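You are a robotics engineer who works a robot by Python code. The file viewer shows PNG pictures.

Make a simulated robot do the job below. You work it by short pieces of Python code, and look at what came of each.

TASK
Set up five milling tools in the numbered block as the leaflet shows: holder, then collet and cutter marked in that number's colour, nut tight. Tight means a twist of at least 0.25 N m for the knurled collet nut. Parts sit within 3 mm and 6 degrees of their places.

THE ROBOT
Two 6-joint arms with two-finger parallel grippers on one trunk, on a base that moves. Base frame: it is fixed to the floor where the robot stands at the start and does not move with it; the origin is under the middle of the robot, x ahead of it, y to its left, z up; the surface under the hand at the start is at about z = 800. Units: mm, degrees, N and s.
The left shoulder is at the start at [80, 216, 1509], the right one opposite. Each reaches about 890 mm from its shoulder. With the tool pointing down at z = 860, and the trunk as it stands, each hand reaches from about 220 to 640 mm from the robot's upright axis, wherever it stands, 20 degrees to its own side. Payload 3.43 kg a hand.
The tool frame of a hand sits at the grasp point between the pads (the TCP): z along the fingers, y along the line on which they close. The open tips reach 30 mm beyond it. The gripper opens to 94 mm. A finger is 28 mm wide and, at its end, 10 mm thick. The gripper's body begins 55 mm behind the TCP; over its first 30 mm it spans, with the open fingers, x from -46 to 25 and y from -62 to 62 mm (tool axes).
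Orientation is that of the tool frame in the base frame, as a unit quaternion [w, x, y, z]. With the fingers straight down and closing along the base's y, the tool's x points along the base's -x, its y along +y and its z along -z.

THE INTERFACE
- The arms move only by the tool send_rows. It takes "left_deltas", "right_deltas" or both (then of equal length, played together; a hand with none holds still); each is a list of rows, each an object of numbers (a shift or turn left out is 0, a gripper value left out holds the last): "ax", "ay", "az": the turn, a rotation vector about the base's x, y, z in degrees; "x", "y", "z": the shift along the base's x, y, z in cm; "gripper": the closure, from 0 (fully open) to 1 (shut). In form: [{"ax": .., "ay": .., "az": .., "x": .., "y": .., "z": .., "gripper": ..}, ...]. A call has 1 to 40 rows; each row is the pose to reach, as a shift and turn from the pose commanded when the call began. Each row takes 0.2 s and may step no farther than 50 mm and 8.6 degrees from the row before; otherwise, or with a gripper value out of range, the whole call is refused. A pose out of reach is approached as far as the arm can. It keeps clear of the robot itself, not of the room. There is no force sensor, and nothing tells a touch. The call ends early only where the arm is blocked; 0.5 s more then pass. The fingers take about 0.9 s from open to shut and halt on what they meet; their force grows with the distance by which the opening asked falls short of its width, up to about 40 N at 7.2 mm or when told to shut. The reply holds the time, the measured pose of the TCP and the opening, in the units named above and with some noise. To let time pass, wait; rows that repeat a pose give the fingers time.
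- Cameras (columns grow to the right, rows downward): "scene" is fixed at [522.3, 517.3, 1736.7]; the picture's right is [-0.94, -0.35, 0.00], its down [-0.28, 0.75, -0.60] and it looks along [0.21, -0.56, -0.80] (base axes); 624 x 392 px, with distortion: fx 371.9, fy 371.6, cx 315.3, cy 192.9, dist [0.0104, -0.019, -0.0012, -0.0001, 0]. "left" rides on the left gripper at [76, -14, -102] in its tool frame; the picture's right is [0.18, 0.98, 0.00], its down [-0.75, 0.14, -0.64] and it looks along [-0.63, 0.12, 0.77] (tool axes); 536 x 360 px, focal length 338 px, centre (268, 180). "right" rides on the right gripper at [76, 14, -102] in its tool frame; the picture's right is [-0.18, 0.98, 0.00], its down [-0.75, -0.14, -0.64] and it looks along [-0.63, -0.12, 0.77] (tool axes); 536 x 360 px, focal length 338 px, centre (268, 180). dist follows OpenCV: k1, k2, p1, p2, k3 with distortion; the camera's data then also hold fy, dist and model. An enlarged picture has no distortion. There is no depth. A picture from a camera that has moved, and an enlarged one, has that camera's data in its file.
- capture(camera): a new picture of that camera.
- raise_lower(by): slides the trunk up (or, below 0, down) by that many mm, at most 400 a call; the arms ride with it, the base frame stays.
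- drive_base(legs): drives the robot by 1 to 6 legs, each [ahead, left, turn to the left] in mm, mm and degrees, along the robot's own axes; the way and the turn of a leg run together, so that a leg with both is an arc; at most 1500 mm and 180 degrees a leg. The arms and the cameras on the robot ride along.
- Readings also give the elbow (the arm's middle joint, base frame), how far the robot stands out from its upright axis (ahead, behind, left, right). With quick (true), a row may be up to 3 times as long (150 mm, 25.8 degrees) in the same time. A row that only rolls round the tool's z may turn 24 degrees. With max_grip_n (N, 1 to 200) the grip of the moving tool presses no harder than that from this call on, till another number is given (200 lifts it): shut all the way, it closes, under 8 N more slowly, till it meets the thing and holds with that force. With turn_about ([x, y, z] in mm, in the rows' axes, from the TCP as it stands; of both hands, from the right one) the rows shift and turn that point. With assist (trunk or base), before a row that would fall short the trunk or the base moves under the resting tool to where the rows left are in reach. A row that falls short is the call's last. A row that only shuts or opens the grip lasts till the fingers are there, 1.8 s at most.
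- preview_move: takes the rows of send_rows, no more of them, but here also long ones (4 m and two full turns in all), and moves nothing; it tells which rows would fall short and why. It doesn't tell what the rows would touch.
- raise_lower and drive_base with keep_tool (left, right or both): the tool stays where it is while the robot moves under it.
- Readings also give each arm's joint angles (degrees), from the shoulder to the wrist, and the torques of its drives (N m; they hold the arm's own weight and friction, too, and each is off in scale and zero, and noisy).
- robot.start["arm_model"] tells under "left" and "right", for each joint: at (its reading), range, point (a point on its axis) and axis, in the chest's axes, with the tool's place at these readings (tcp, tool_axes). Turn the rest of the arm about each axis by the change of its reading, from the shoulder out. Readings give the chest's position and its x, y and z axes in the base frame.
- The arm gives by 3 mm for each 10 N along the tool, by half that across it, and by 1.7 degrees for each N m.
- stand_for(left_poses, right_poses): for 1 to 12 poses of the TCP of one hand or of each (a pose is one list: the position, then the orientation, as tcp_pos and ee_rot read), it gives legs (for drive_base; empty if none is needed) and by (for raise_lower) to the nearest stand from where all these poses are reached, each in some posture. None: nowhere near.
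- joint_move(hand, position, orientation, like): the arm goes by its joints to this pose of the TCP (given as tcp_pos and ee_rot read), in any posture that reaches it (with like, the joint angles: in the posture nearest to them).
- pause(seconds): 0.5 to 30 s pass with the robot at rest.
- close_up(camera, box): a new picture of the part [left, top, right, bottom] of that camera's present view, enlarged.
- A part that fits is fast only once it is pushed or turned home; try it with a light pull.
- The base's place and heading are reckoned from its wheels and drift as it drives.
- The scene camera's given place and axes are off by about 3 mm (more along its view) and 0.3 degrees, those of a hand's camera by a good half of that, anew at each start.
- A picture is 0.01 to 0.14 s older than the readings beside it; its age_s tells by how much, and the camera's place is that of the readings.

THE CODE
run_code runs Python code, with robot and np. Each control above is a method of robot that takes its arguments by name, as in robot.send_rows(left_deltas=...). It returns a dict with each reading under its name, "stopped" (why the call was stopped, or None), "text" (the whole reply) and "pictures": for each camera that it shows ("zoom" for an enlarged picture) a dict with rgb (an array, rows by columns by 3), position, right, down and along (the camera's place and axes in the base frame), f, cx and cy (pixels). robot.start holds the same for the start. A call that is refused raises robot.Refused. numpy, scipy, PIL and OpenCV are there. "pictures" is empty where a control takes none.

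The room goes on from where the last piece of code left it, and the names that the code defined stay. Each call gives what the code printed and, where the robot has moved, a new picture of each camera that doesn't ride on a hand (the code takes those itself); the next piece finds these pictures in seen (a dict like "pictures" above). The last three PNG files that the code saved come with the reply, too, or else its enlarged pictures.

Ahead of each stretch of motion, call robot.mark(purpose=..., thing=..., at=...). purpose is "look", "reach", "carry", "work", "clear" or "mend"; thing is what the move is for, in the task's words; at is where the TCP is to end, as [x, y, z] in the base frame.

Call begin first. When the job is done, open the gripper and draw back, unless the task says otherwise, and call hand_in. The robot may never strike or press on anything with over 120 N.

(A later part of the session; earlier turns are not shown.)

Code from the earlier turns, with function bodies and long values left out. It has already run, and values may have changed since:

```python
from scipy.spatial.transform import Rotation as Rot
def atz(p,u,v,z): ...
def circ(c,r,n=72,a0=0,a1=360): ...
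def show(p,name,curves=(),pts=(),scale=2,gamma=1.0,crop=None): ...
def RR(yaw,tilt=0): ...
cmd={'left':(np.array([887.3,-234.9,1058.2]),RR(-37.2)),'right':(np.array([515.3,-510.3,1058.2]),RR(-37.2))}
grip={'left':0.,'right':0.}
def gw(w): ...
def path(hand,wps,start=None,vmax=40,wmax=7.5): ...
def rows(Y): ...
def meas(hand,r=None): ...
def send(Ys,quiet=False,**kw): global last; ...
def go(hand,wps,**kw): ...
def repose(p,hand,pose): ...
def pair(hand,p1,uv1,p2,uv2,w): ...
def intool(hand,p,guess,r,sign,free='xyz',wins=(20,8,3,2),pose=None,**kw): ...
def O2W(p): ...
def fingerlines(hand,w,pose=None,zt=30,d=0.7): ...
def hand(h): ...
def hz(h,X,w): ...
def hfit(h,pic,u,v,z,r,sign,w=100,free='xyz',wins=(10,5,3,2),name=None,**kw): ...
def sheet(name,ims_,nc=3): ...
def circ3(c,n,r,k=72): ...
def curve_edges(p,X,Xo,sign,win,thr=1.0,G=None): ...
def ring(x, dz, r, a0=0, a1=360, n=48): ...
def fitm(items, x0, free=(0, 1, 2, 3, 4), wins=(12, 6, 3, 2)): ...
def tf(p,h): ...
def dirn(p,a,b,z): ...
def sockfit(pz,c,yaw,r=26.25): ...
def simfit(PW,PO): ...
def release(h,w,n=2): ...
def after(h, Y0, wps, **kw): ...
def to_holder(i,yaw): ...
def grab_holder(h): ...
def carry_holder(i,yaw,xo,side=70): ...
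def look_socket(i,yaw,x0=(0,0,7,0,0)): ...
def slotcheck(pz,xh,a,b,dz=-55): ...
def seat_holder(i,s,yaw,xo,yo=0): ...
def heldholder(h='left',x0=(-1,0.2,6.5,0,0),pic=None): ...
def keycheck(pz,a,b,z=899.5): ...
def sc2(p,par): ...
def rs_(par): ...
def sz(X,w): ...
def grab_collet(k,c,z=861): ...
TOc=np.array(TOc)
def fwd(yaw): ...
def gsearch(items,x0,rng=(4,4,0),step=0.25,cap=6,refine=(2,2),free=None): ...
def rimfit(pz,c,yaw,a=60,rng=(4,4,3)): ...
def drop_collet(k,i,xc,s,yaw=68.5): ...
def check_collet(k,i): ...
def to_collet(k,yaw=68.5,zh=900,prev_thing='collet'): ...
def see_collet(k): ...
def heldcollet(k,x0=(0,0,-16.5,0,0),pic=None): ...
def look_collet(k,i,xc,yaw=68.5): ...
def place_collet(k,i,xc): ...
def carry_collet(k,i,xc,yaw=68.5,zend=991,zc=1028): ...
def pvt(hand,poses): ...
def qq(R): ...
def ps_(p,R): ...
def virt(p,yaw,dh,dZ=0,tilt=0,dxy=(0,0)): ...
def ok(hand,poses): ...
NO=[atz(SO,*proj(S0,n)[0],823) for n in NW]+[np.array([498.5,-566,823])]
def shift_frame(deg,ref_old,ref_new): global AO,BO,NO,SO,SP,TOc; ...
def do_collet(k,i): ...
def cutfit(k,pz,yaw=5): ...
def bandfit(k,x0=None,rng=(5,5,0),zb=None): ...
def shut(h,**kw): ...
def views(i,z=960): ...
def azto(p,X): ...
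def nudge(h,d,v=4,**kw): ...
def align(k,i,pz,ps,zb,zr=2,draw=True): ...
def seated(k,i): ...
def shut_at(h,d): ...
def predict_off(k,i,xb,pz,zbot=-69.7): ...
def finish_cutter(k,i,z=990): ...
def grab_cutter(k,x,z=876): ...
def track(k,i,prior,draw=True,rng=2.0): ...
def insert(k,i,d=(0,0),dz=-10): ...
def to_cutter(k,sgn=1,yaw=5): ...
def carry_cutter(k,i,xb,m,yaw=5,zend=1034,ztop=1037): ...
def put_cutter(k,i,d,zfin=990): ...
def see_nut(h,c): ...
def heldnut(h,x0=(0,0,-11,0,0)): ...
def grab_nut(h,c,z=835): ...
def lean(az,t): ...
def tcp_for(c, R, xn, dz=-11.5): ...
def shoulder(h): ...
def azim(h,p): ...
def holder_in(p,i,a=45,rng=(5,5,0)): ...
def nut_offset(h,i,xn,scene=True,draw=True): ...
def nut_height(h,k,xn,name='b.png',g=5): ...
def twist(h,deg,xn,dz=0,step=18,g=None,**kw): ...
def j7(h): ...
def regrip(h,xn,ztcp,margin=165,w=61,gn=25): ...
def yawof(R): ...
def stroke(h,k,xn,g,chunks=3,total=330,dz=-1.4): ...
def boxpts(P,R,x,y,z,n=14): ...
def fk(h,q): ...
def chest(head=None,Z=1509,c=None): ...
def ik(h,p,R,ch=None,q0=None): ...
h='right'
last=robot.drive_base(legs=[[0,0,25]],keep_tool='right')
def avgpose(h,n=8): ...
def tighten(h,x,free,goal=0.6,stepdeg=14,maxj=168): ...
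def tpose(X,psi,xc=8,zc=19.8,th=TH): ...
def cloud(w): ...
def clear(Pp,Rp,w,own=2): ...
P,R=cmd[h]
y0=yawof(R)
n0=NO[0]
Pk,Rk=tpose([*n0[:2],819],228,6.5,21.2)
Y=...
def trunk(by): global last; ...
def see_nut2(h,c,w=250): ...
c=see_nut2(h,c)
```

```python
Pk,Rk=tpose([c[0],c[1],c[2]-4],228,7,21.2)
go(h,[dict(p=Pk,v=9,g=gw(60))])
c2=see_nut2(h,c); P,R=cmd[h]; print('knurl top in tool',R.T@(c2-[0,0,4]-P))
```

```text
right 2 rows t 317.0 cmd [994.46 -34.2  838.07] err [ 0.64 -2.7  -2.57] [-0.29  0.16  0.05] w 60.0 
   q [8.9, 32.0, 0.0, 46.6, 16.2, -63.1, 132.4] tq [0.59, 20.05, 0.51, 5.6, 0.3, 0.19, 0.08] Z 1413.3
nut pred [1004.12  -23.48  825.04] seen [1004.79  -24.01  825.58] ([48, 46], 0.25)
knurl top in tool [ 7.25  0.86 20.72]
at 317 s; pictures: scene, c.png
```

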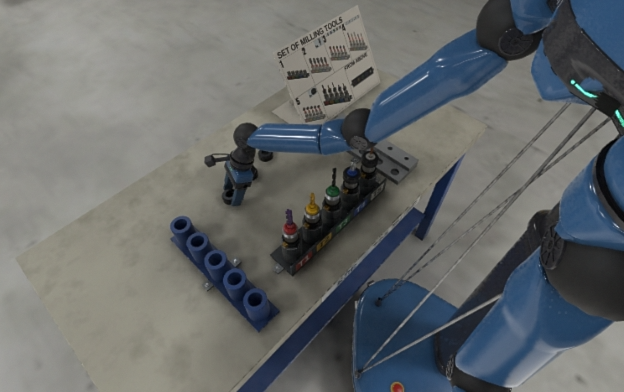

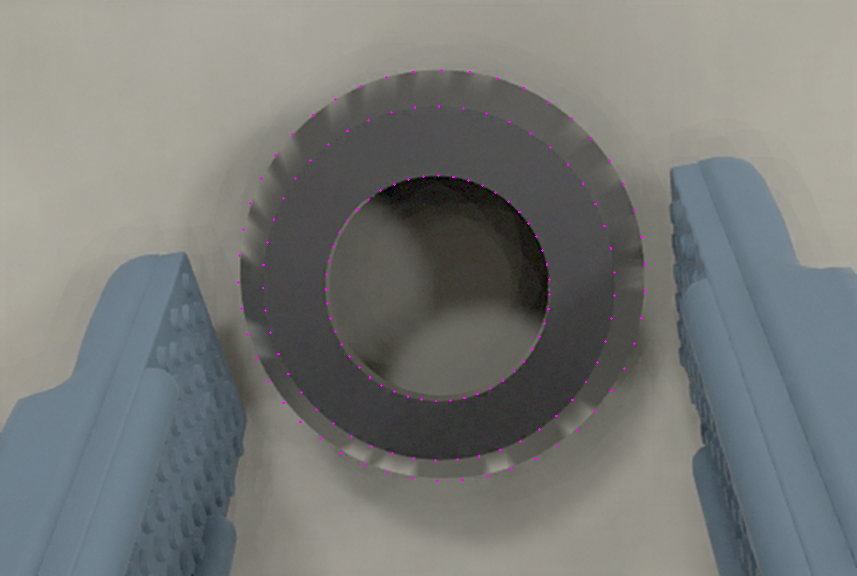

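```python
shut(h,max_grip_n=30)
def tnut(h,x0=None,draw='c.png',rng=(4,3,3)):
    """nut top (in the commanded frame) and its knurl-top point in the tool frame"""
    P,R=cmd[h]; g=P+R@np.array([7.5,0,20.5])+[0,0,4] if x0 is None else x0
    pz=hz(h,g,230); it=[(pz,0,13.4,0,360,0),(pz,0,21.05,0,360,0)]
    x,ql=gsearch(it,[*g,0,0],rng=rng,step=.35); k=R.T@(x[:3]-[0,0,4]-P); print(' nut top',x[:3],'in tool',k,ql)
    if draw: show(pz,draw,[ring(x,0,13.4),ring(x,0,21.05),ring(x,-4,25)],scale=1.6,gamma=.5)
    return x[:3],k,pz
ct,k0,_=tnut(h,draw=None)
if 46<last['right_gripper_width']<50.5:
    robot.mark(purpose='carry',thing='collet nut for T3',at=[686,-58,975])
    trunk(95); ct,k,_=tnut(h)
    P,R=cmd[h]; ps=sz(ct,45); show(ps,'a.png',[circ(ct+meas(h)[0]-P,21.05),circ(ct+meas(h)[0]-P-[0,0,23],25)],scale=1.4,gamma=.55)
```

```text
right 1 rows t 318.7 cmd [994.46 -34.2  838.07] err [ 0.54 -2.7  -2.67] [-0.29  0.16  0.05] w 48.1 
   q [9.0, 32.1, 0.0, 46.4, 16.2, -63.0, 132.3] tq [0.75, 18.8, 0.14, 4.6, 0.12, 0.33, 0.12] Z 1413.4
 nut top [1003.66  -23.6   825.6 ] in tool [ 6.84 -0.26 20.53] ([48, 47], 0.25)
trunk 1413.4 -> 1507.7 err [ 1.84 -3.   -3.37] None
 nut top [1003.72  -23.59  920.77] in tool [ 6.95 -0.22 20.39] ([48, 43], 0.33)
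at 320 s; pictures: scene, c.png, a.png
```

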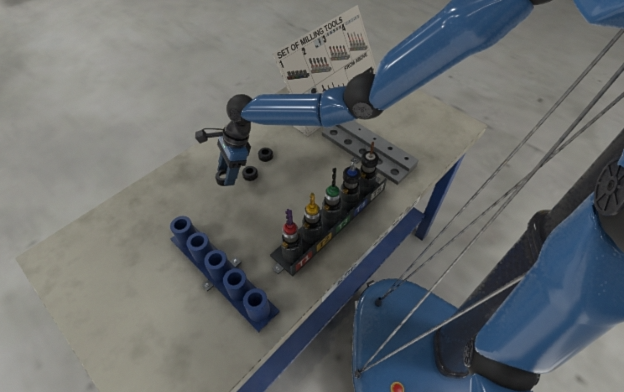

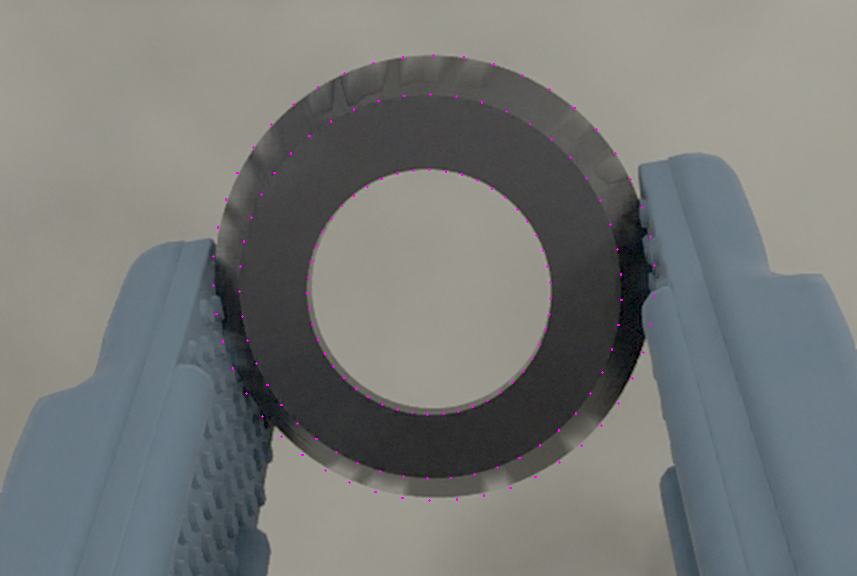

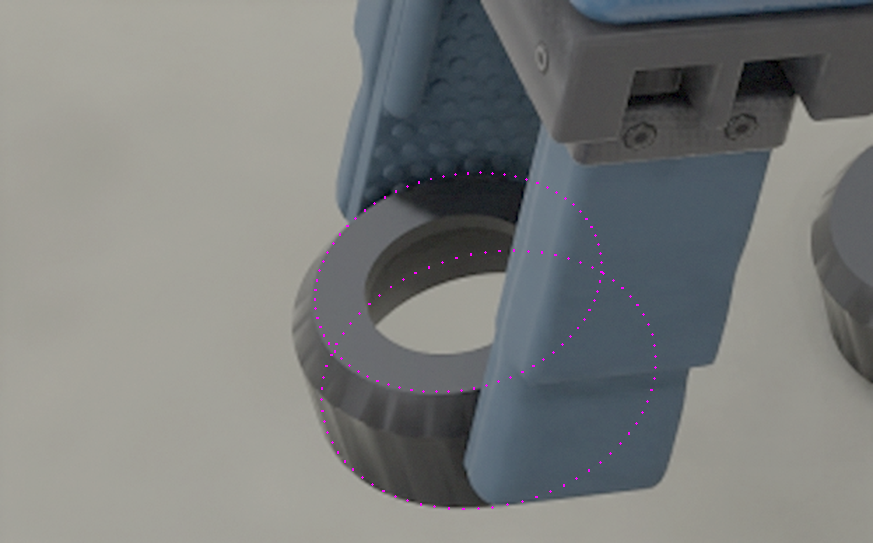

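```python
kx,kz=7.0,20.4; t=TOc[2]+[1.3,0.3,0]
def W(X,psi,**kw):
    a,b=tpose(X,psi,kx,kz); return dict(p=a,R=b,**kw)
wps=[W([900,-36,985],234),W([790,-47,1055],241),W([735,-53,1067],245,v=30),W([t[0],t[1],1067],248,v=22)]
Y=path(h,wps); pv=robot.preview_move(right_deltas=rows(Y))['text'][:200]; print(len(Y),pv); P,R=cmd[h]; q0=np.array(last['right_joint angles']); mn=99
for y in Y:
    Pp=P+y[:3]; Rp=Rot.from_rotvec(y[3:6],degrees=True).as_matrix()@R; q0,e,pts=ik(h,Pp,Rp,q0=q0); cl=clear(Pp,Rp,48,own=2); mn=min(mn,*cl.values())
    print((Pp+Rp@[kx,0,kz]).round(0),{k:float(v) for k,v in cl.items()},q0.round(0))
if pv.startswith('every') and mn>10:
    send({h:Y}); ct,k,pz=tnut(h)
    show(sz([t[0],t[1],1035],60),'a.png',[circ([*t[:2],1039],5),circ(ct+meas(h)[0]-cmd[h][0]-[0,0,23],25)],scale=1.4,gamma=.55)
```

```text
9 every row is in reach
[965. -29. 943.] {1: 171.7, 2: 161.8, 3: 99.0, 4: 225.2, 5: 276.7} [  9.  22.   0.  67.  16. -74. 133.]
[926. -33. 968.] {1: 151.5, 2: 139.3, 3: 99.0, 4: 196.3, 5: 247.7} [ 10.  16.   0.  82.  16. -83. 133.]
[887. -37. 994.] {1: 129.6, 2: 113.3, 3: 99.0, 4: 172.1, 5: 222.9} [ 10.  10.   0.  94.  17. -90. 132.]
[ 848.  -41. 1022.] {1: 115.9, 2: 92.2, 3: 94.5, 4: 153.0, 5: 202.9} [ 10.   5.   0. 105.  17. -97. 131.]
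[ 809.  -45. 1047.] {1: 107.9, 2: 74.8, 3: 73.5, 4: 138.9, 5: 182.4} [  11.    1.    0.  115.   19. -103.  130.]
[ 772.  -49. 1060.] {1: 110.0, 2: 61.3, 3: 42.8, 4: 117.9, 5: 165.0} [  12.   -3.    0.  123.   20. -107.  129.]
[ 739.  -53. 1067.] {1: 122.0, 2: 62.9, 3: 15.9, 4: 98.8, 5: 151.1} [  12.   -8.    0.  128.   21. -109.  126.]
[ 711.  -55. 1067.] {1: 135.3, 2: 71.5, 3: 11.2, 4: 86.2, 5: 140.2} [  13.  -12.    0.  132.   21. -109.  124.]
[ 687.  -58. 1067.] {1: 148.0, 2: 83.4, 3: 23.9, 4: 79.9, 5: 133.2} [  14.  -15.    0.  135.   21. -109.  122.]
right 9 rows t 322.9 cmd [ 681.71  -70.9  1083.29] err [ 1.39 -2.4  -3.99] [-0.33 -0.06 -0.04] w 48.1 
   q [13.7, -15.5, 0.0, 134.4, 20.8, -108.6, 121.7] tq [0.61, 5.49, 0.33, 5.65, 0.38, 0.08, 0.21] Z 1507.7
 nut top [ 686.78  -57.74 1070.96] in tool [ 6.96 -0.23 20.42] ([46, 48], 0.29)
at 323 s; pictures: scene, c.png, a.png
```

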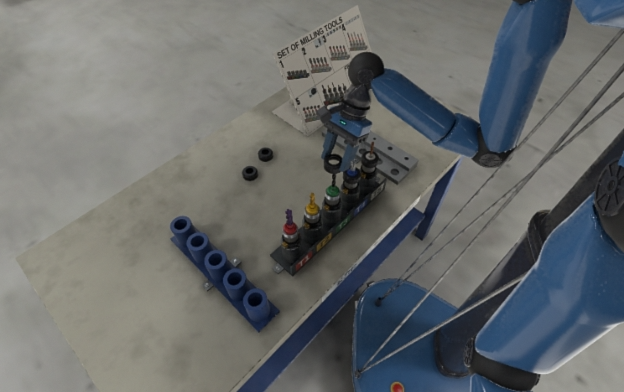

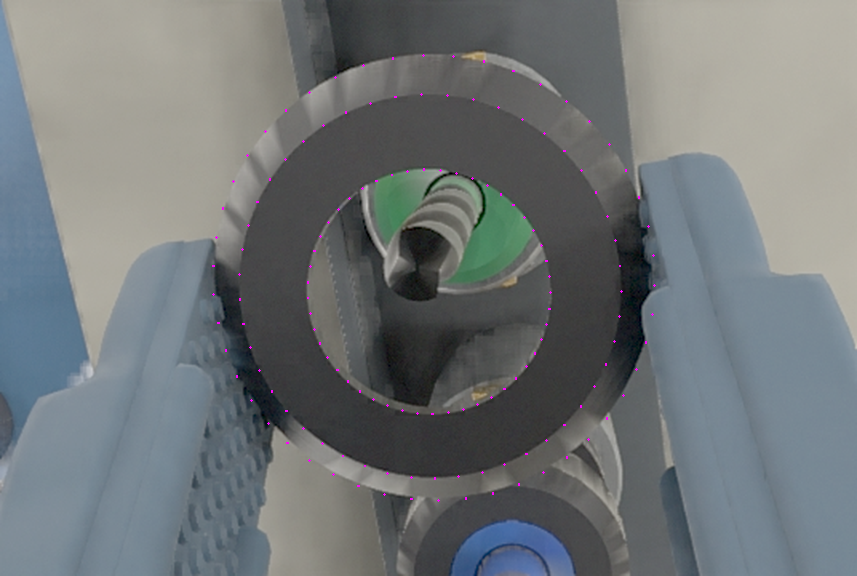

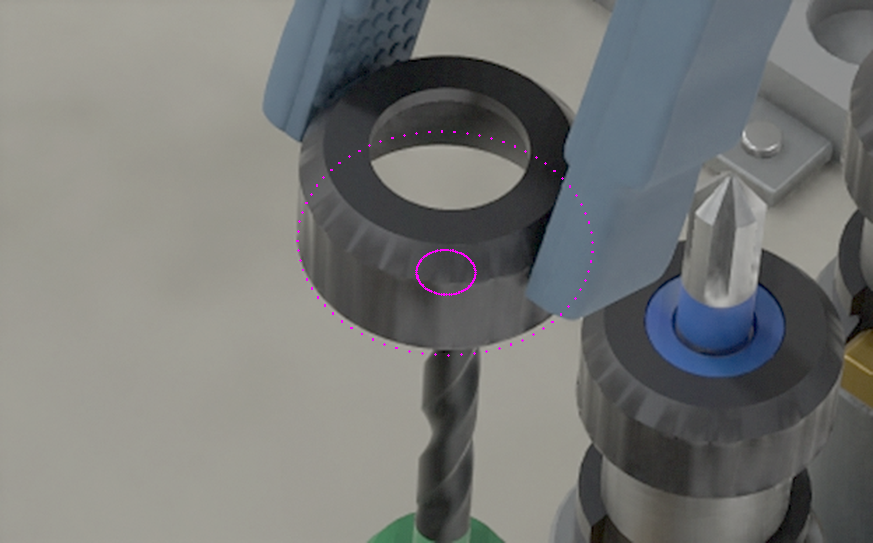

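```python
tip=atz(pz,418/1.6,263/1.6,1043); base=atz(pz,456/1.6,200/1.6,959.7); print('drill tip',tip,'collet centre',base)
c=np.array([tip[0],tip[1]])*.5+.5*np.array([t[0],t[1]])
wps=[W([*tip[:2],1030],256,v=14),W([*c,995],280,v=14),W([*c,970],308,v=10)]
Y=path(h,wps); pv=robot.preview_move(right_deltas=rows(Y))['text'][:200]; print(len(Y),pv); P,R=cmd[h]; q0=np.array(last['right_joint angles']); mn=99; mp=0
for y in Y:
    Pp=P+y[:3]; Rp=Rot.from_rotvec(y[3:6],degrees=True).as_matrix()@R; q0,e,pts=ik(h,Pp,Rp,q0=q0); cl=clear(Pp,Rp,48,own=2); mn=min(mn,*cl.values()); mp=min(mp,q0[5])
    print((Pp+Rp@[kx,0,kz]).round(1),{k:float(v) for k,v in cl.items()},q0.round(0))
```

```text
drill tip [ 683.63  -55.91 1043.  ] collet centre [684.34 -54.8  959.7 ]
9 every row is in reach
[ 685.3  -56.8 1050.4] {1: 143.0, 2: 73.0, 3: 18.2, 4: 70.0, 5: 120.0} [  14.  -16.    0.  132.   21. -107.  119.]
[ 684.  -56. 1035.] {1: 138.2, 2: 65.0, 3: 16.8, 4: 62.3, 5: 108.0} [  14.  -16.    0.  130.   22. -106.  114.]
[ 683.4  -55.9 1021. ] {1: 129.4, 2: 60.1, 3: 16.3, 4: 54.0, 5: 97.4} [  15.  -15.    0.  126.   23. -106.  107.]
[ 684.2  -56.2 1009.1] {1: 121.1, 2: 54.0, 3: 17.4, 4: 44.8, 5: 90.9} [  15.  -14.    0.  123.   23. -107.   99.]
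[685.1 -56.6 999.4] {1: 114.5, 2: 44.4, 3: 18.5, 4: 35.2, 5: 89.4} [  15.  -12.    0.  119.   23. -108.   91.]
[685.4 -57.  990.6] {1: 109.1, 2: 35.7, 3: 19.0, 4: 27.0, 5: 87.4} [  15.  -10.    0.  116.   23. -110.   83.]
[685.5 -57.1 982.5] {1: 104.8, 2: 28.3, 3: 18.9, 4: 20.9, 5: 84.6} [  14.   -8.    0.  113.   22. -111.   76.]
[685.4 -57.  975.5] {1: 101.7, 2: 22.8, 3: 14.3, 4: 16.0, 5: 85.5} [  13.   -7.    0.  110.   21. -113.   69.]
[685.3 -56.9 970. ] {1: 99.7, 2: 19.7, 3: 9.3, 4: 11.8, 5: 88.6} [  12.   -5.    0.  108.   20. -114.   62.]
at 323 s; pictures: scene
```

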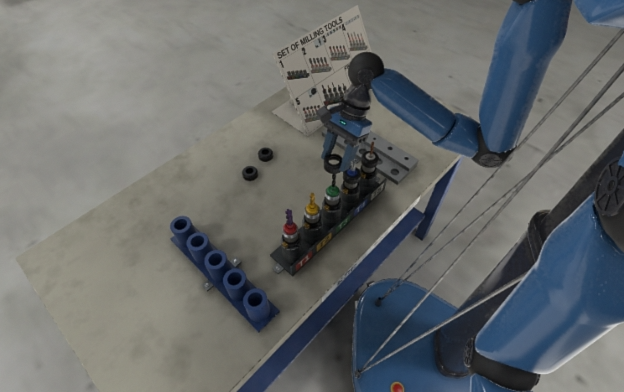

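```python
wps=[W([*tip[:2],1030],256,v=14),W([*c,996],279,v=14),W([*c,972],305,v=10)]
go(h,wps); ct,k,pz=tnut(h)
show(sz([t[0],t[1],985],75),'a.png',[circ([*TOc[2][:2],1039],5),circ(ct+meas(h)[0]-cmd[h][0]-[0,0,23],25)],scale=1.6,gamma=.55)
```

```text
right 9 rows t 325.3 cmd [693.42 -68.43 988.29] err [ 1.78 -1.47 -4.19] [-0.39 -0.24  0.1 ] w 48.1 
   q [12.0, -5.8, 0.0, 108.1, 19.7, -113.0, 63.7] tq [0.76, 7.8, 0.32, 5.94, 0.59, -0.38, 0.14] Z 1507.7
 nut top [685.15 -57.05 975.63] in tool [ 6.8  -0.25 20.72] ([34, 46], 0.15)
at 325 s; pictures: scene, c.png, a.png
```

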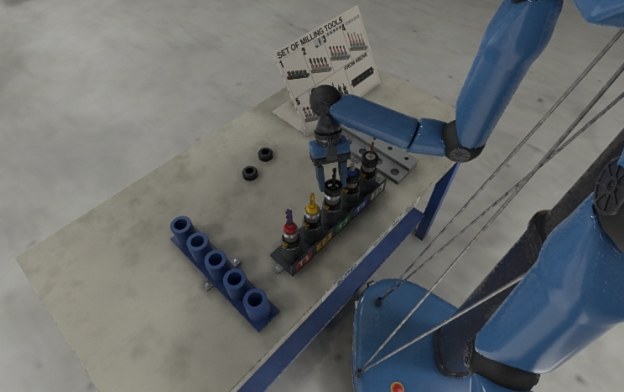

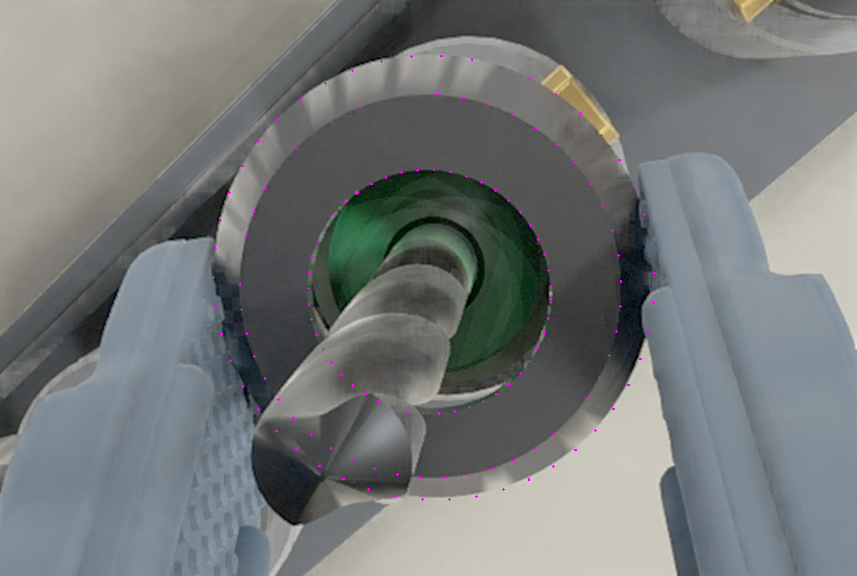

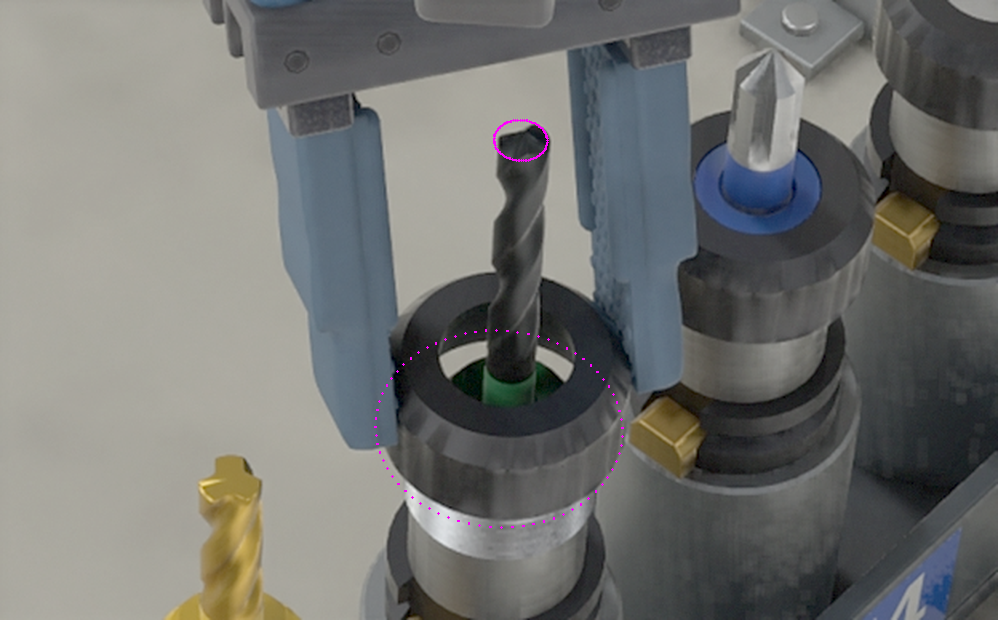

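```python
def t3_view(zcol,draw='a.png',ct0=None):
    P,R=cmd[h]; ct,k,_=tnut(h,ct0,draw=None)
    q=hz(h,ct,110); a=azto(q,ct)
    x,ql=fitm([(q,0,13.4,a-110,a+110,0)],[*ct,0,0],free=(0,1),wins=(4,2))
    b,q2=gsearch([(q,0,6.25,a-105,a+105,0),(q,0,5.1,a-60,a+60,0)],[ct[0],ct[1],zcol,0,0],rng=(2.5,2.5,0),step=.15)
    print(' collet',b[:3],q2,'nut-collet',x[:3]-b[:3])
    im=show(q,None,[ring(x,0,13.4),ring(b,0,6.25,n=24),ring(b,0,5.1,n=24)],scale=1.5,gamma=.45)
    t=TOc[2]; ps=sz([*t[:2],950],50); xs,ql=holder_in(ps,2,a=55); a=azto(ps,t); X=np.r_[xs[:2]+x[:2]-b[:2],955.7-.9+x[2]-b[2]]
    its=[(ps,0,21.05,a-60,a+60,0),(ps,0,13.4,a-120,a+120,0),(ps,-23,25,a-55,a+55,0),(ps,-4,25,a-55,a+55,0)]
    y,q3=gsearch(its,[*X,0,0],rng=(0.01,0.01,4),free=[2]); y2,q4=gsearch(its,y,rng=(2,2,0),free=[0,1])
    print(' scene: holder',xs[:2]-t[:2],ql,'nut top z',round(y[2],2),q3,'nut-holder',y2[:2]-xs[:2],q4)
    sheet(draw,[im,show(ps,None,[ring(xs,-13,20.1,n=36),ring(y2,0,21.05),ring(y2,0,13.4),ring(y2,-23,25)],scale=1.4,gamma=.5)],2)
    return x[:3]-b[:3],y[2],k
off,zt,k=t3_view(955.7+4.2-.9)
```

```text
nut top [685.16 -57.05 975.66] in tool [ 6.81 -0.24 20.69] ([33, 45], 0.16)
 collet [684.18 -56.88 959.  ] ([35, 44], 0.51) nut-collet [ 0.96 -0.17 16.66]
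 scene: holder [ 0.35 -0.25] ([14, 31, 0], 0.28) nut top z 973.63 ([24, 24, 28, 20], 0.92) nut-holder [-0.12 -0.03] ([47, 46, 25, 12], 0.32)
at 325 s; pictures: a.png
```

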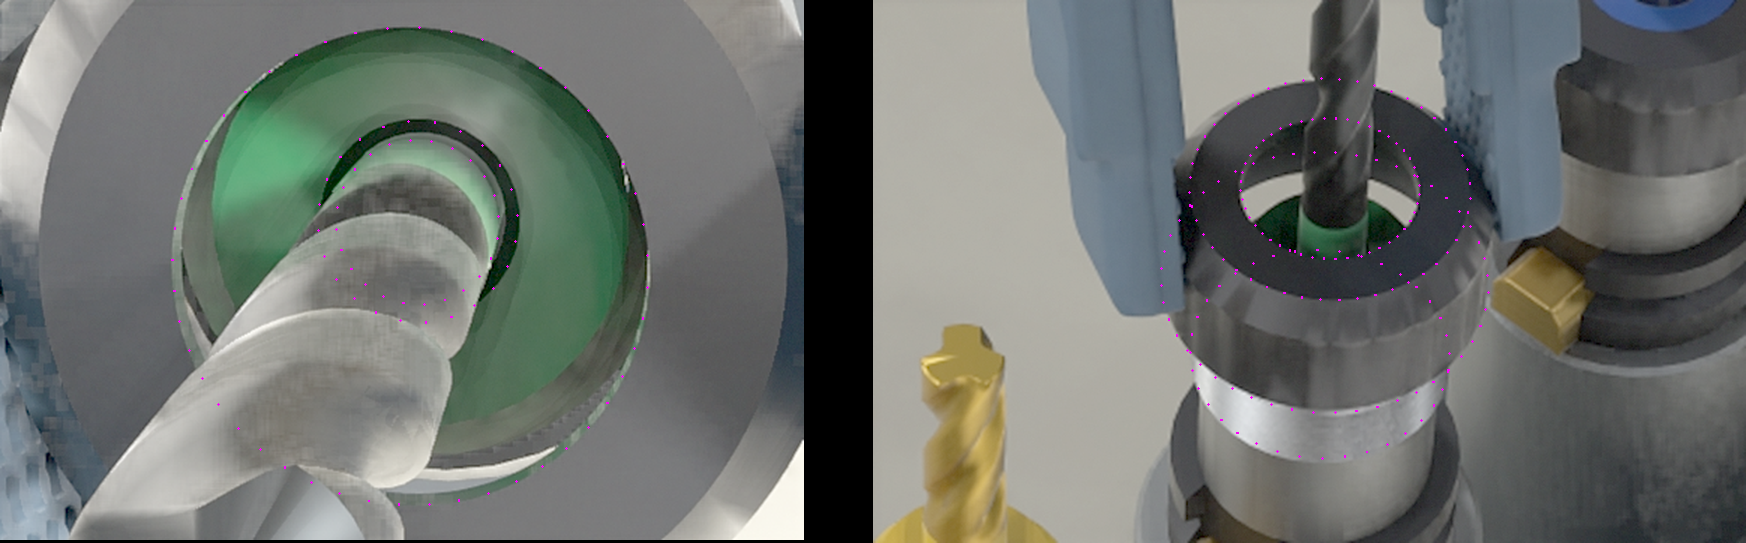

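```python
P,R=cmd[h]; Xr=P+R@np.array([kx,0,kz]); print(Xr)
X1=Xr+[-.5,.1,-4]; X2=Xr+[-.5,.1,-12.5]
go(h,[W(X1,308,v=4),W(X2,311,v=4)])
off,zt,k=t3_view(X2[2]+4-7.3-.9)
```

```text
[685.32 -56.85 972.  ]
right 3 rows t 326.3 cmd [694.09 -67.42 975.79] err [ 0.31 -1.28  0.51] [-0.15 -0.52 -0.12] w 48.1 
   q [11.2, -4.9, 0.0, 105.5, 18.7, -112.8, 58.1] tq [1.19, 4.05, 0.11, 3.11, -0.29, -0.58, -0.02] Z 1508.5
 nut top [684.69 -57.   963.23] in tool [ 6.8  -0.26 20.62] ([32, 44], 0.24)
 collet [684.24 -57.37 955.3 ] ([48, 39], 0.14) nut-collet [0.45 0.37 7.93]
 scene: holder [-0.08 -0.1 ] ([17, 29, 0], 0.33) nut top z 964.2 ([25, 20, 29, 16], 0.9) nut-holder [-0.43  0.13] ([47, 43, 33, 10], 0.45)
at 326 s; pictures: scene, a.png
```

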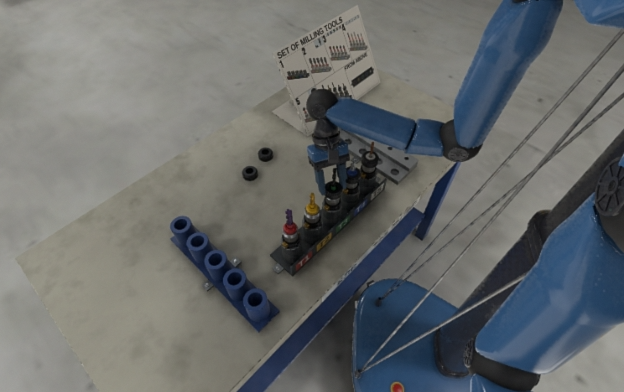

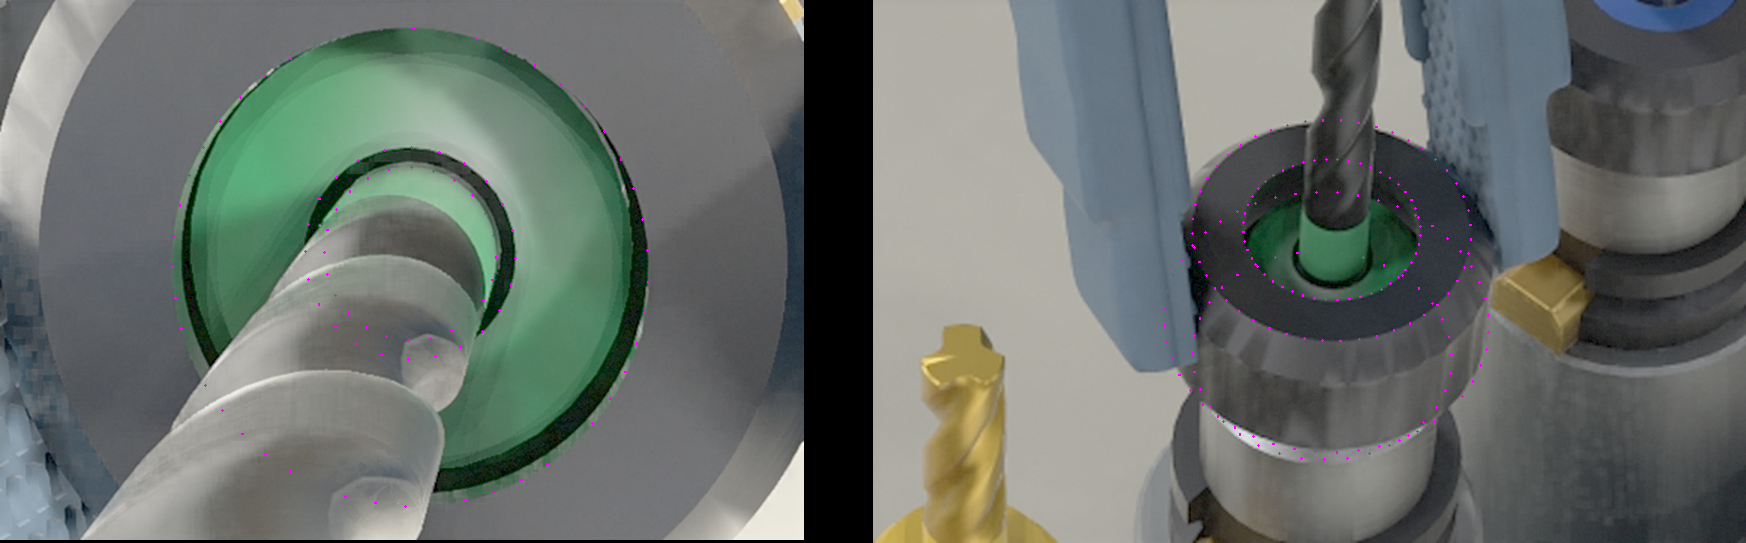

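```python
AX=np.array([684.7,-57.0])
def psi_now(): 
    R=cmd[h][1]; return np.degrees(np.arctan2(R[1,1],R[0,1]))%360-90 if np.degrees(np.arctan2(R[1,1],R[0,1]))%360>180 else np.degrees(np.arctan2(R[1,1],R[0,1]))%360+270
def torows(poses):
    P,R=cmd[h]; return np.array([np.r_[p_-P,Rot.from_matrix(R_@R.T).as_rotvec(degrees=True),g_] for p_,R_,g_ in poses])
def arc(a0,a1,z0,z1,g,k0,k1=None,lift=0,step=8.4):
    n=int(np.ceil(abs(a1-a0)/step)); out=[]; k1=k0 if k1 is None else k1
    for j in range(1,n+1):
        f=j/n; kk=np.array(k0)*(1-f)+np.array(k1)*f
        out.append((*tpose([*AX,z0+(z1-z0)*f+lift*min(1,3*np.sin(np.pi*f))],a0+(a1-a0)*f,*kk),g))
    return out
P,R=cmd[h]; K=np.array([6.8,20.6]); Xr=P+R@np.array([K[0],0,K[1]]); AX=Xr[:2].copy(); zc_=Xr[2]; print(psi_now(),Xr)
robot.mark(purpose='work',thing='collet nut on T3',at=[686,-58,975])
send({h:torows(arc(311,269,zc_,zc_-.2,1,K))}); zc_-=.2
ct,k,_=tnut(h,draw='c.png')
show(sz([665,-105,1000],75),'a.png',scale=1.6,gamma=.55)
```

```text
311.0 [684.89 -56.84 959.24]
right 5 rows t 327.7 cmd [684.65 -70.86 975.59] err [ 0.55 -1.44 -0.39] [-0.06  0.11  0.03] w 48.1 
   q [15.3, -14.4, 0.0, 114.2, 22.2, -98.7, 94.1] tq [0.95, 2.23, 0.25, 2.94, -0.18, -0.64, 0.08] Z 1508.3
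 nut top [684.63 -56.86 963.19] in tool [ 6.83 -0.26 20.45] ([31, 45], 0.28)
at 328 s; pictures: scene, c.png, a.png
```

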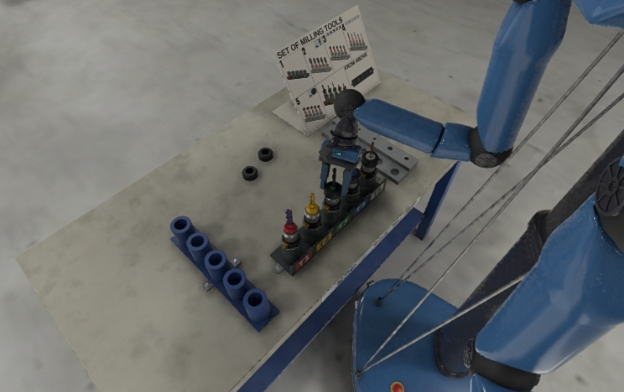

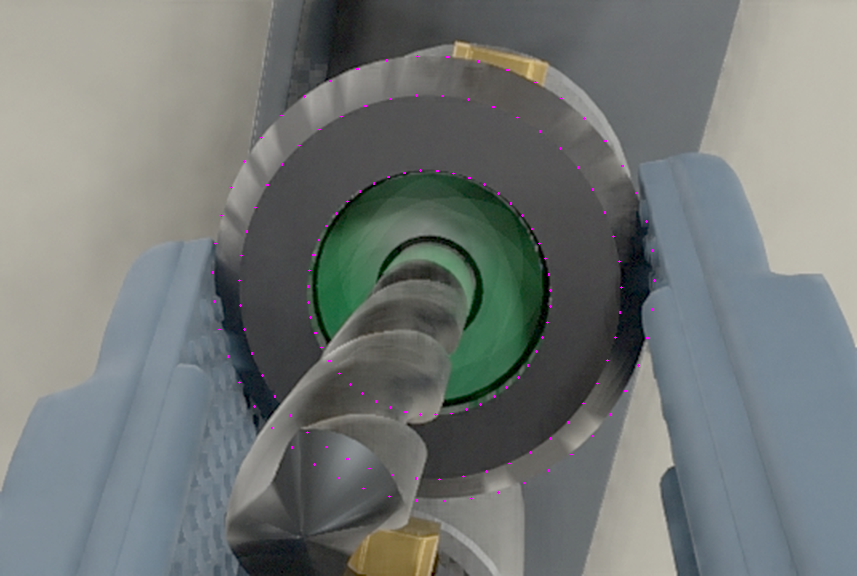

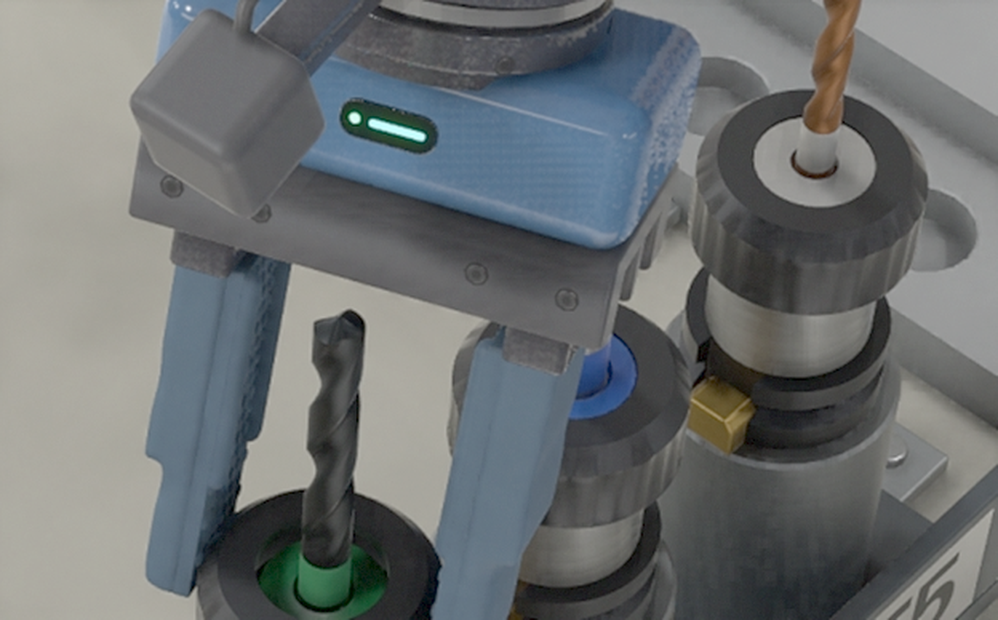

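```python
Y=torows(arc(269,208,zc_,zc_-.25,1,K)); pv=robot.preview_move(right_deltas=rows(Y))['text'][:250]; print(pv)
if pv.startswith('every'):
    send({h:Y}); zc_-=.25
    off,zt,k=t3_view(zc_+4-6.9-.9)
```

```text
every row is in reach
right 8 rows t 329.6 cmd [672.51 -63.42 975.34] err [ 0.89 -1.58 -1.24] [-0.03  0.11  0.53] w 48.1 
   q [1.2, -26.4, 0.0, 122.6, 5.7, -75.0, 164.7] tq [1.44, -0.1, 0.28, 3.75, -0.86, -0.33, 0.12] Z 1508.3
 nut top [684.72 -56.62 962.75] in tool [ 6.74 -0.27 20.62] ([25, 43], 0.32)
 collet [684.04 -56.83 954.99] ([48, 34], 0.29) nut-collet [0.54 0.29 7.76]
 scene: holder [ 0.4 -0.4] ([13, 33, 1], 0.23) nut top z 964.12 ([22, 21, 9, 16], 1.15) nut-holder [-0.51  0.45] ([30, 33, 17, 6], 0.35)
at 330 s; pictures: scene, a.png
```

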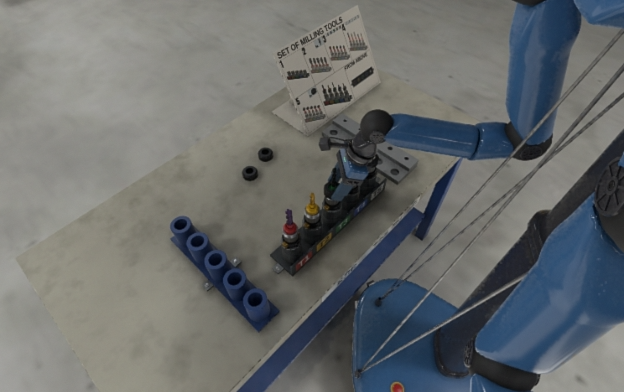

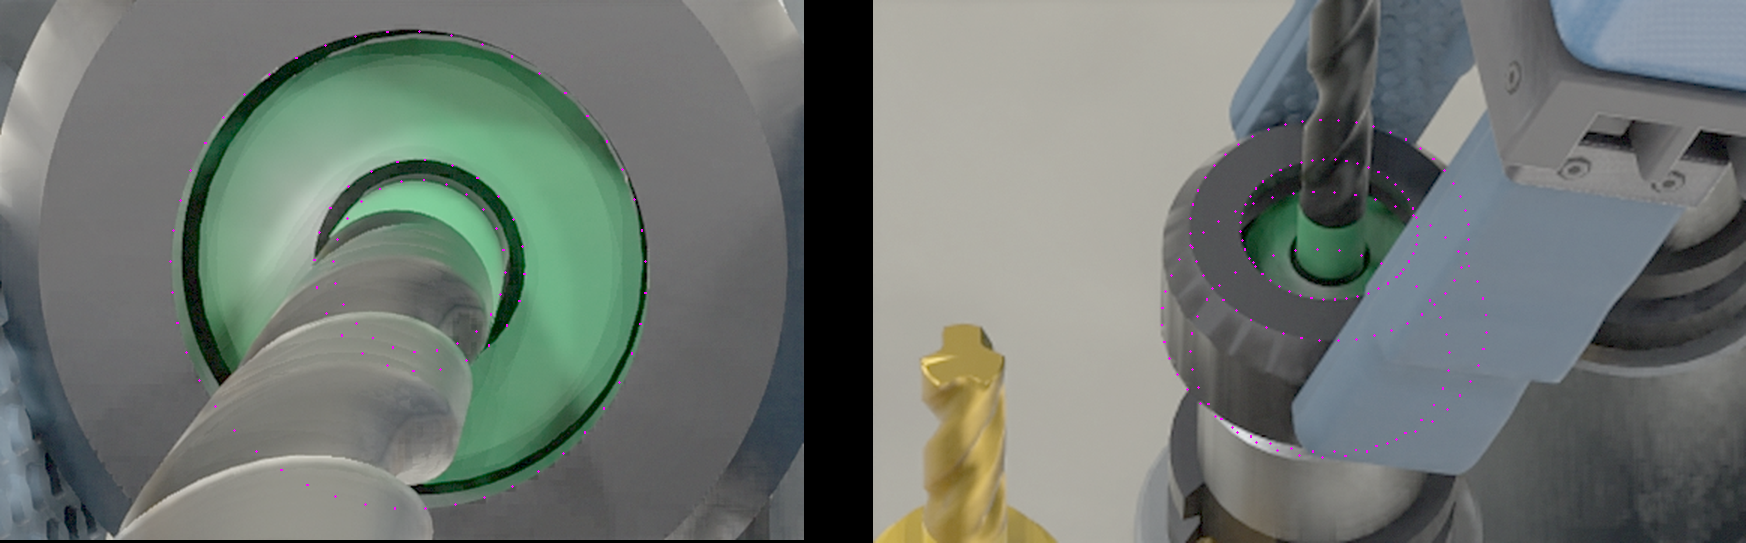

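```python
K1=np.array([8.,20.])
def back(a1,z1,k1,w=59,lift=3):
    P,R=cmd[h]; a0=psi_now(); Xr=P+R@np.array([K[0],0,K[1]])
    return [(P,R,gw(w))]+arc(a0,a1,Xr[2],z1,gw(w),K,k1,lift=lift)
AX=np.array([684.2,-57.0])
Y=torows(back(313,963.0,K1)); pv=robot.preview_move(right_deltas=rows(Y))['text'][:250]; print(pv)
if pv.startswith('every'):
    send({h:Y}); K=K1; zc_=963.
    off,zt,k=t3_view(zc_+4-6.9-.9)
```

```text
every row is in reach
right 14 rows t 333.3 cmd [694.37 -67.9  978.55] err [ 0.13 -3.1  -2.95] [-0.12 -0.21 -0.04] w 59.0 
   q [11.2, -4.5, 0.0, 105.1, 18.3, -113.6, 56.2] tq [0.02, 8.24, 0.12, 5.33, 0.28, -0.52, 0.15] Z 1508.5
 nut top [685.93 -55.98 965.55] in tool [ 7.05  1.96 21.18] ([32, 43], 0.2)
 collet [685.46 -56.23 959.2 ] ([48, 38], 0.28) nut-collet [0.47 0.23 6.35]
 scene: holder [ 0.44 -0.35] ([14, 33, 1], 0.26) nut top z 963.55 ([28, 23, 28, 15], 0.8) nut-holder [-0.29  0.05] ([48, 44, 27, 11], 0.44)
at 333 s; pictures: scene, a.png
```

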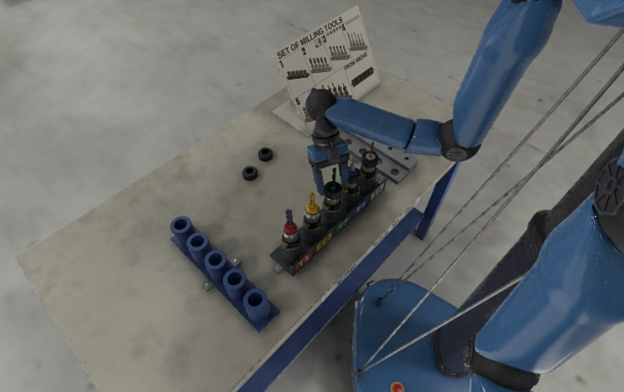

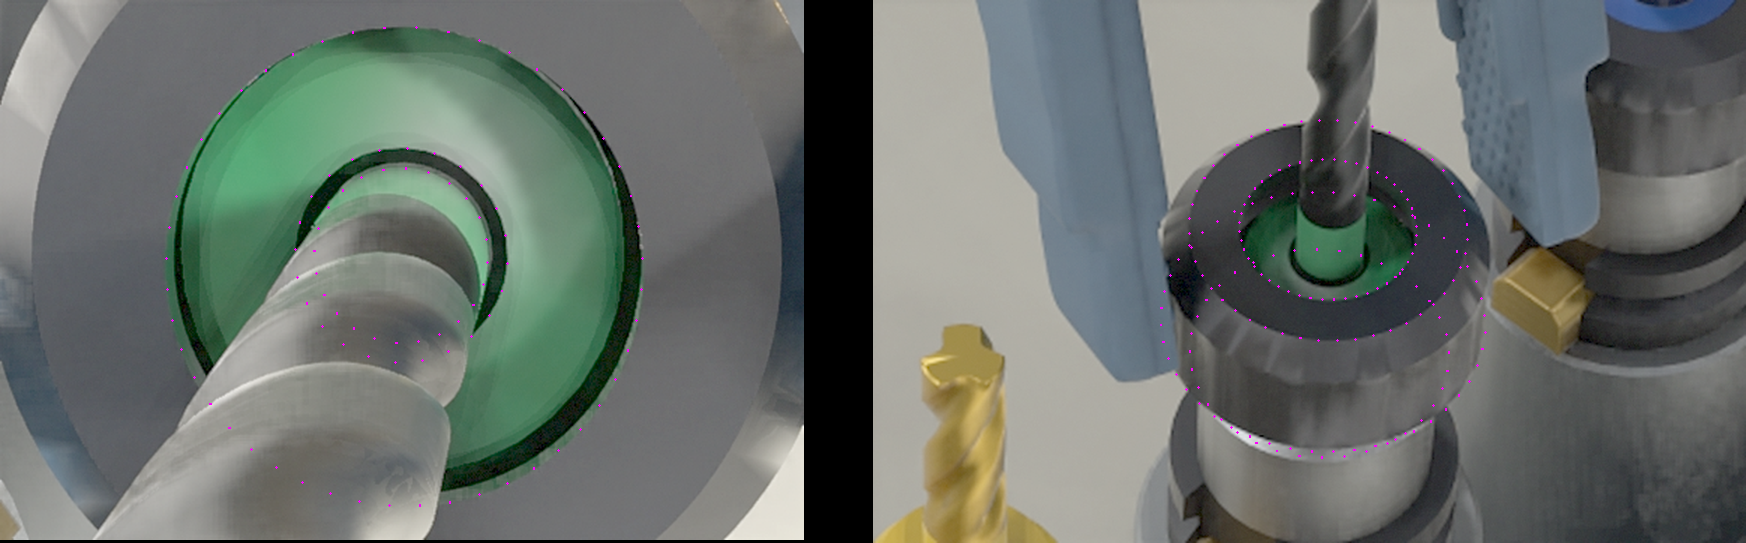

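```python
AS=np.array([684.5,-56.9]); AB=np.array([685.6,-56.1])
def arc2(a0,a1,X0,X1,g,lift=0,step=8.45,fast=3):
    n=int(np.ceil(abs(a1-a0)/step)); out=[]
    for j in range(1,n+1):
        f=j/n; fx=min(1,f*fast); X=np.r_[X0[:2]*(1-fx)+X1[:2]*fx,X0[2]+(X1[2]-X0[2])*f+lift*min(1,3*np.sin(np.pi*f))]
        out.append((*tpose(X,a0+(a1-a0)*f,*K),g))
    return out
def Xnow(): P,R=cmd[h]; return P+R@np.array([K[0],0,K[1]])
def t3_stroke(dz,a1=207,shift=(0,0,0),**kw):
    X=Xnow()+shift; a0=psi_now(); P,R=tpose(X,a0,*K)
    L=([(P,R,grip[h])] if np.any(shift) else [])+[(P,R,1)]+arc2(a0,a1,X,np.r_[AS,X[2]+dz],1)
    return send({h:torows(L)},**kw)
def t3_back(z1,a1=314,w=59,lift=3,**kw):
    P,R=cmd[h]; return send({h:torows([(P,R,gw(w))]+arc2(psi_now(),a1,Xnow(),np.r_[AB,z1],gw(w),lift=lift))},**kw)
def t3_height(z0,name='a.png'):
    t=TOc[2]; ps=sz([*t[:2],950],50); a=azto(ps,t)
    its=[(ps,0,21.05,a-70,a+70,0),(ps,0,13.4,a-120,a+120,0),(ps,0,21.05,a+120,a+165,0),(ps,0,21.05,a-165,a-120,0)]
    y,q3=gsearch(its,[t[0]+.1,t[1]-.3,z0,0,0],rng=(0.01,0.01,2),free=[2]); print(' scene nut top',round(y[2],2),q3)
    if name: show(ps,name,[ring(y,0,21.05),ring(y,0,13.4)],scale=1.4,gamma=.5)
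    return y[2]
zs=[t3_height(963.5)]; turned=103
t3_stroke(-2,shift=(0.9,0.8,-1.2),max_grip_n=25); turned+=106
ct,k,_=tnut(h,draw=None)
t3_back(961.3); ct,k,_=tnut(h,draw=None); zs.append(t3_height(zs[-1]-.4))
if abs(k[1])<2.5 and 5<k[0]<10.5:
    t3_stroke(-1.5); turned+=107; ct,k,_=tnut(h,draw=None)
    t3_back(960.9); ct,k,_=tnut(h); zs.append(t3_height(zs[-1]-.4))
print(zs)
```

```text
scene nut top 963.25 ([48, 44, 48, 48], 0.51)
right 15 rows t 337.2 cmd [671.22 -63.67 975.35] err [-0.12 -1.13 -2.55] [0.29 0.   0.05] w 49.5 
   q [0.7, -26.7, 0.0, 122.5, 5.1, -74.2, 166.8] tq [1.63, 0.14, 0.39, 4.6, -0.82, -0.08, 0.12] Z 1508.5
 nut top [684.49 -56.59 964.5 ] in tool [ 8.39 -0.28 19.4 ] ([28, 46], 0.23)
right 14 rows t 341.1 cmd [695.96 -66.83 976.85] err [ 3.04 -3.57 -2.65] [ 0.   -0.21  0.16] w 58.7 
   q [10.8, -3.8, 0.0, 104.0, 18.1, -113.4, 55.1] tq [0.41, 8.19, 0.36, 5.51, 0.33, -0.3, 0.08] Z 1508.5
 nut top [683.7  -56.12 965.69] in tool [ 9.36 -1.38 20.12] ([36, 45], 0.26)
 scene nut top 962.61 ([47, 45, 38, 48], 0.4)
right 14 rows t 344.9 cmd [671.22 -63.67 975.35] err [ 1.18 -0.53 -2.25] [-0.25  0.11  0.19] w 48.3 
   q [0.3, -26.6, 0.0, 122.4, 4.7, -74.5, 167.0] tq [0.88, 1.94, 0.14, 4.92, -0.26, 0.48, 0.14] Z 1507.8
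 nut top [685.17 -56.29 964.17] in tool [ 8.95 -0.25 19.98] ([30, 42], 0.29)
right 14 rows t 348.3 cmd [695.96 -66.83 976.45] err [ 1.04 -3.17 -4.45] [-0.06 -0.31  0.04] w 59.3 
   q [10.9, -4.1, 0.0, 104.3, 18.0, -113.3, 55.1] tq [0.35, 8.86, 0.34, 5.51, 0.26, -0.51, 0.11] Z 1507.6
 nut top [685.08 -55.11 965.  ] in tool [ 9.04  0.32 20.31] ([27, 42], 0.25)
 scene nut top 961.73 ([47, 43, 36, 48], 0.84)
[np.float64(963.2514977938941), np.float64(962.611973157046), np.float64(961.7327123063083)]
at 348 s; pictures: scene, c.png, a.png
```

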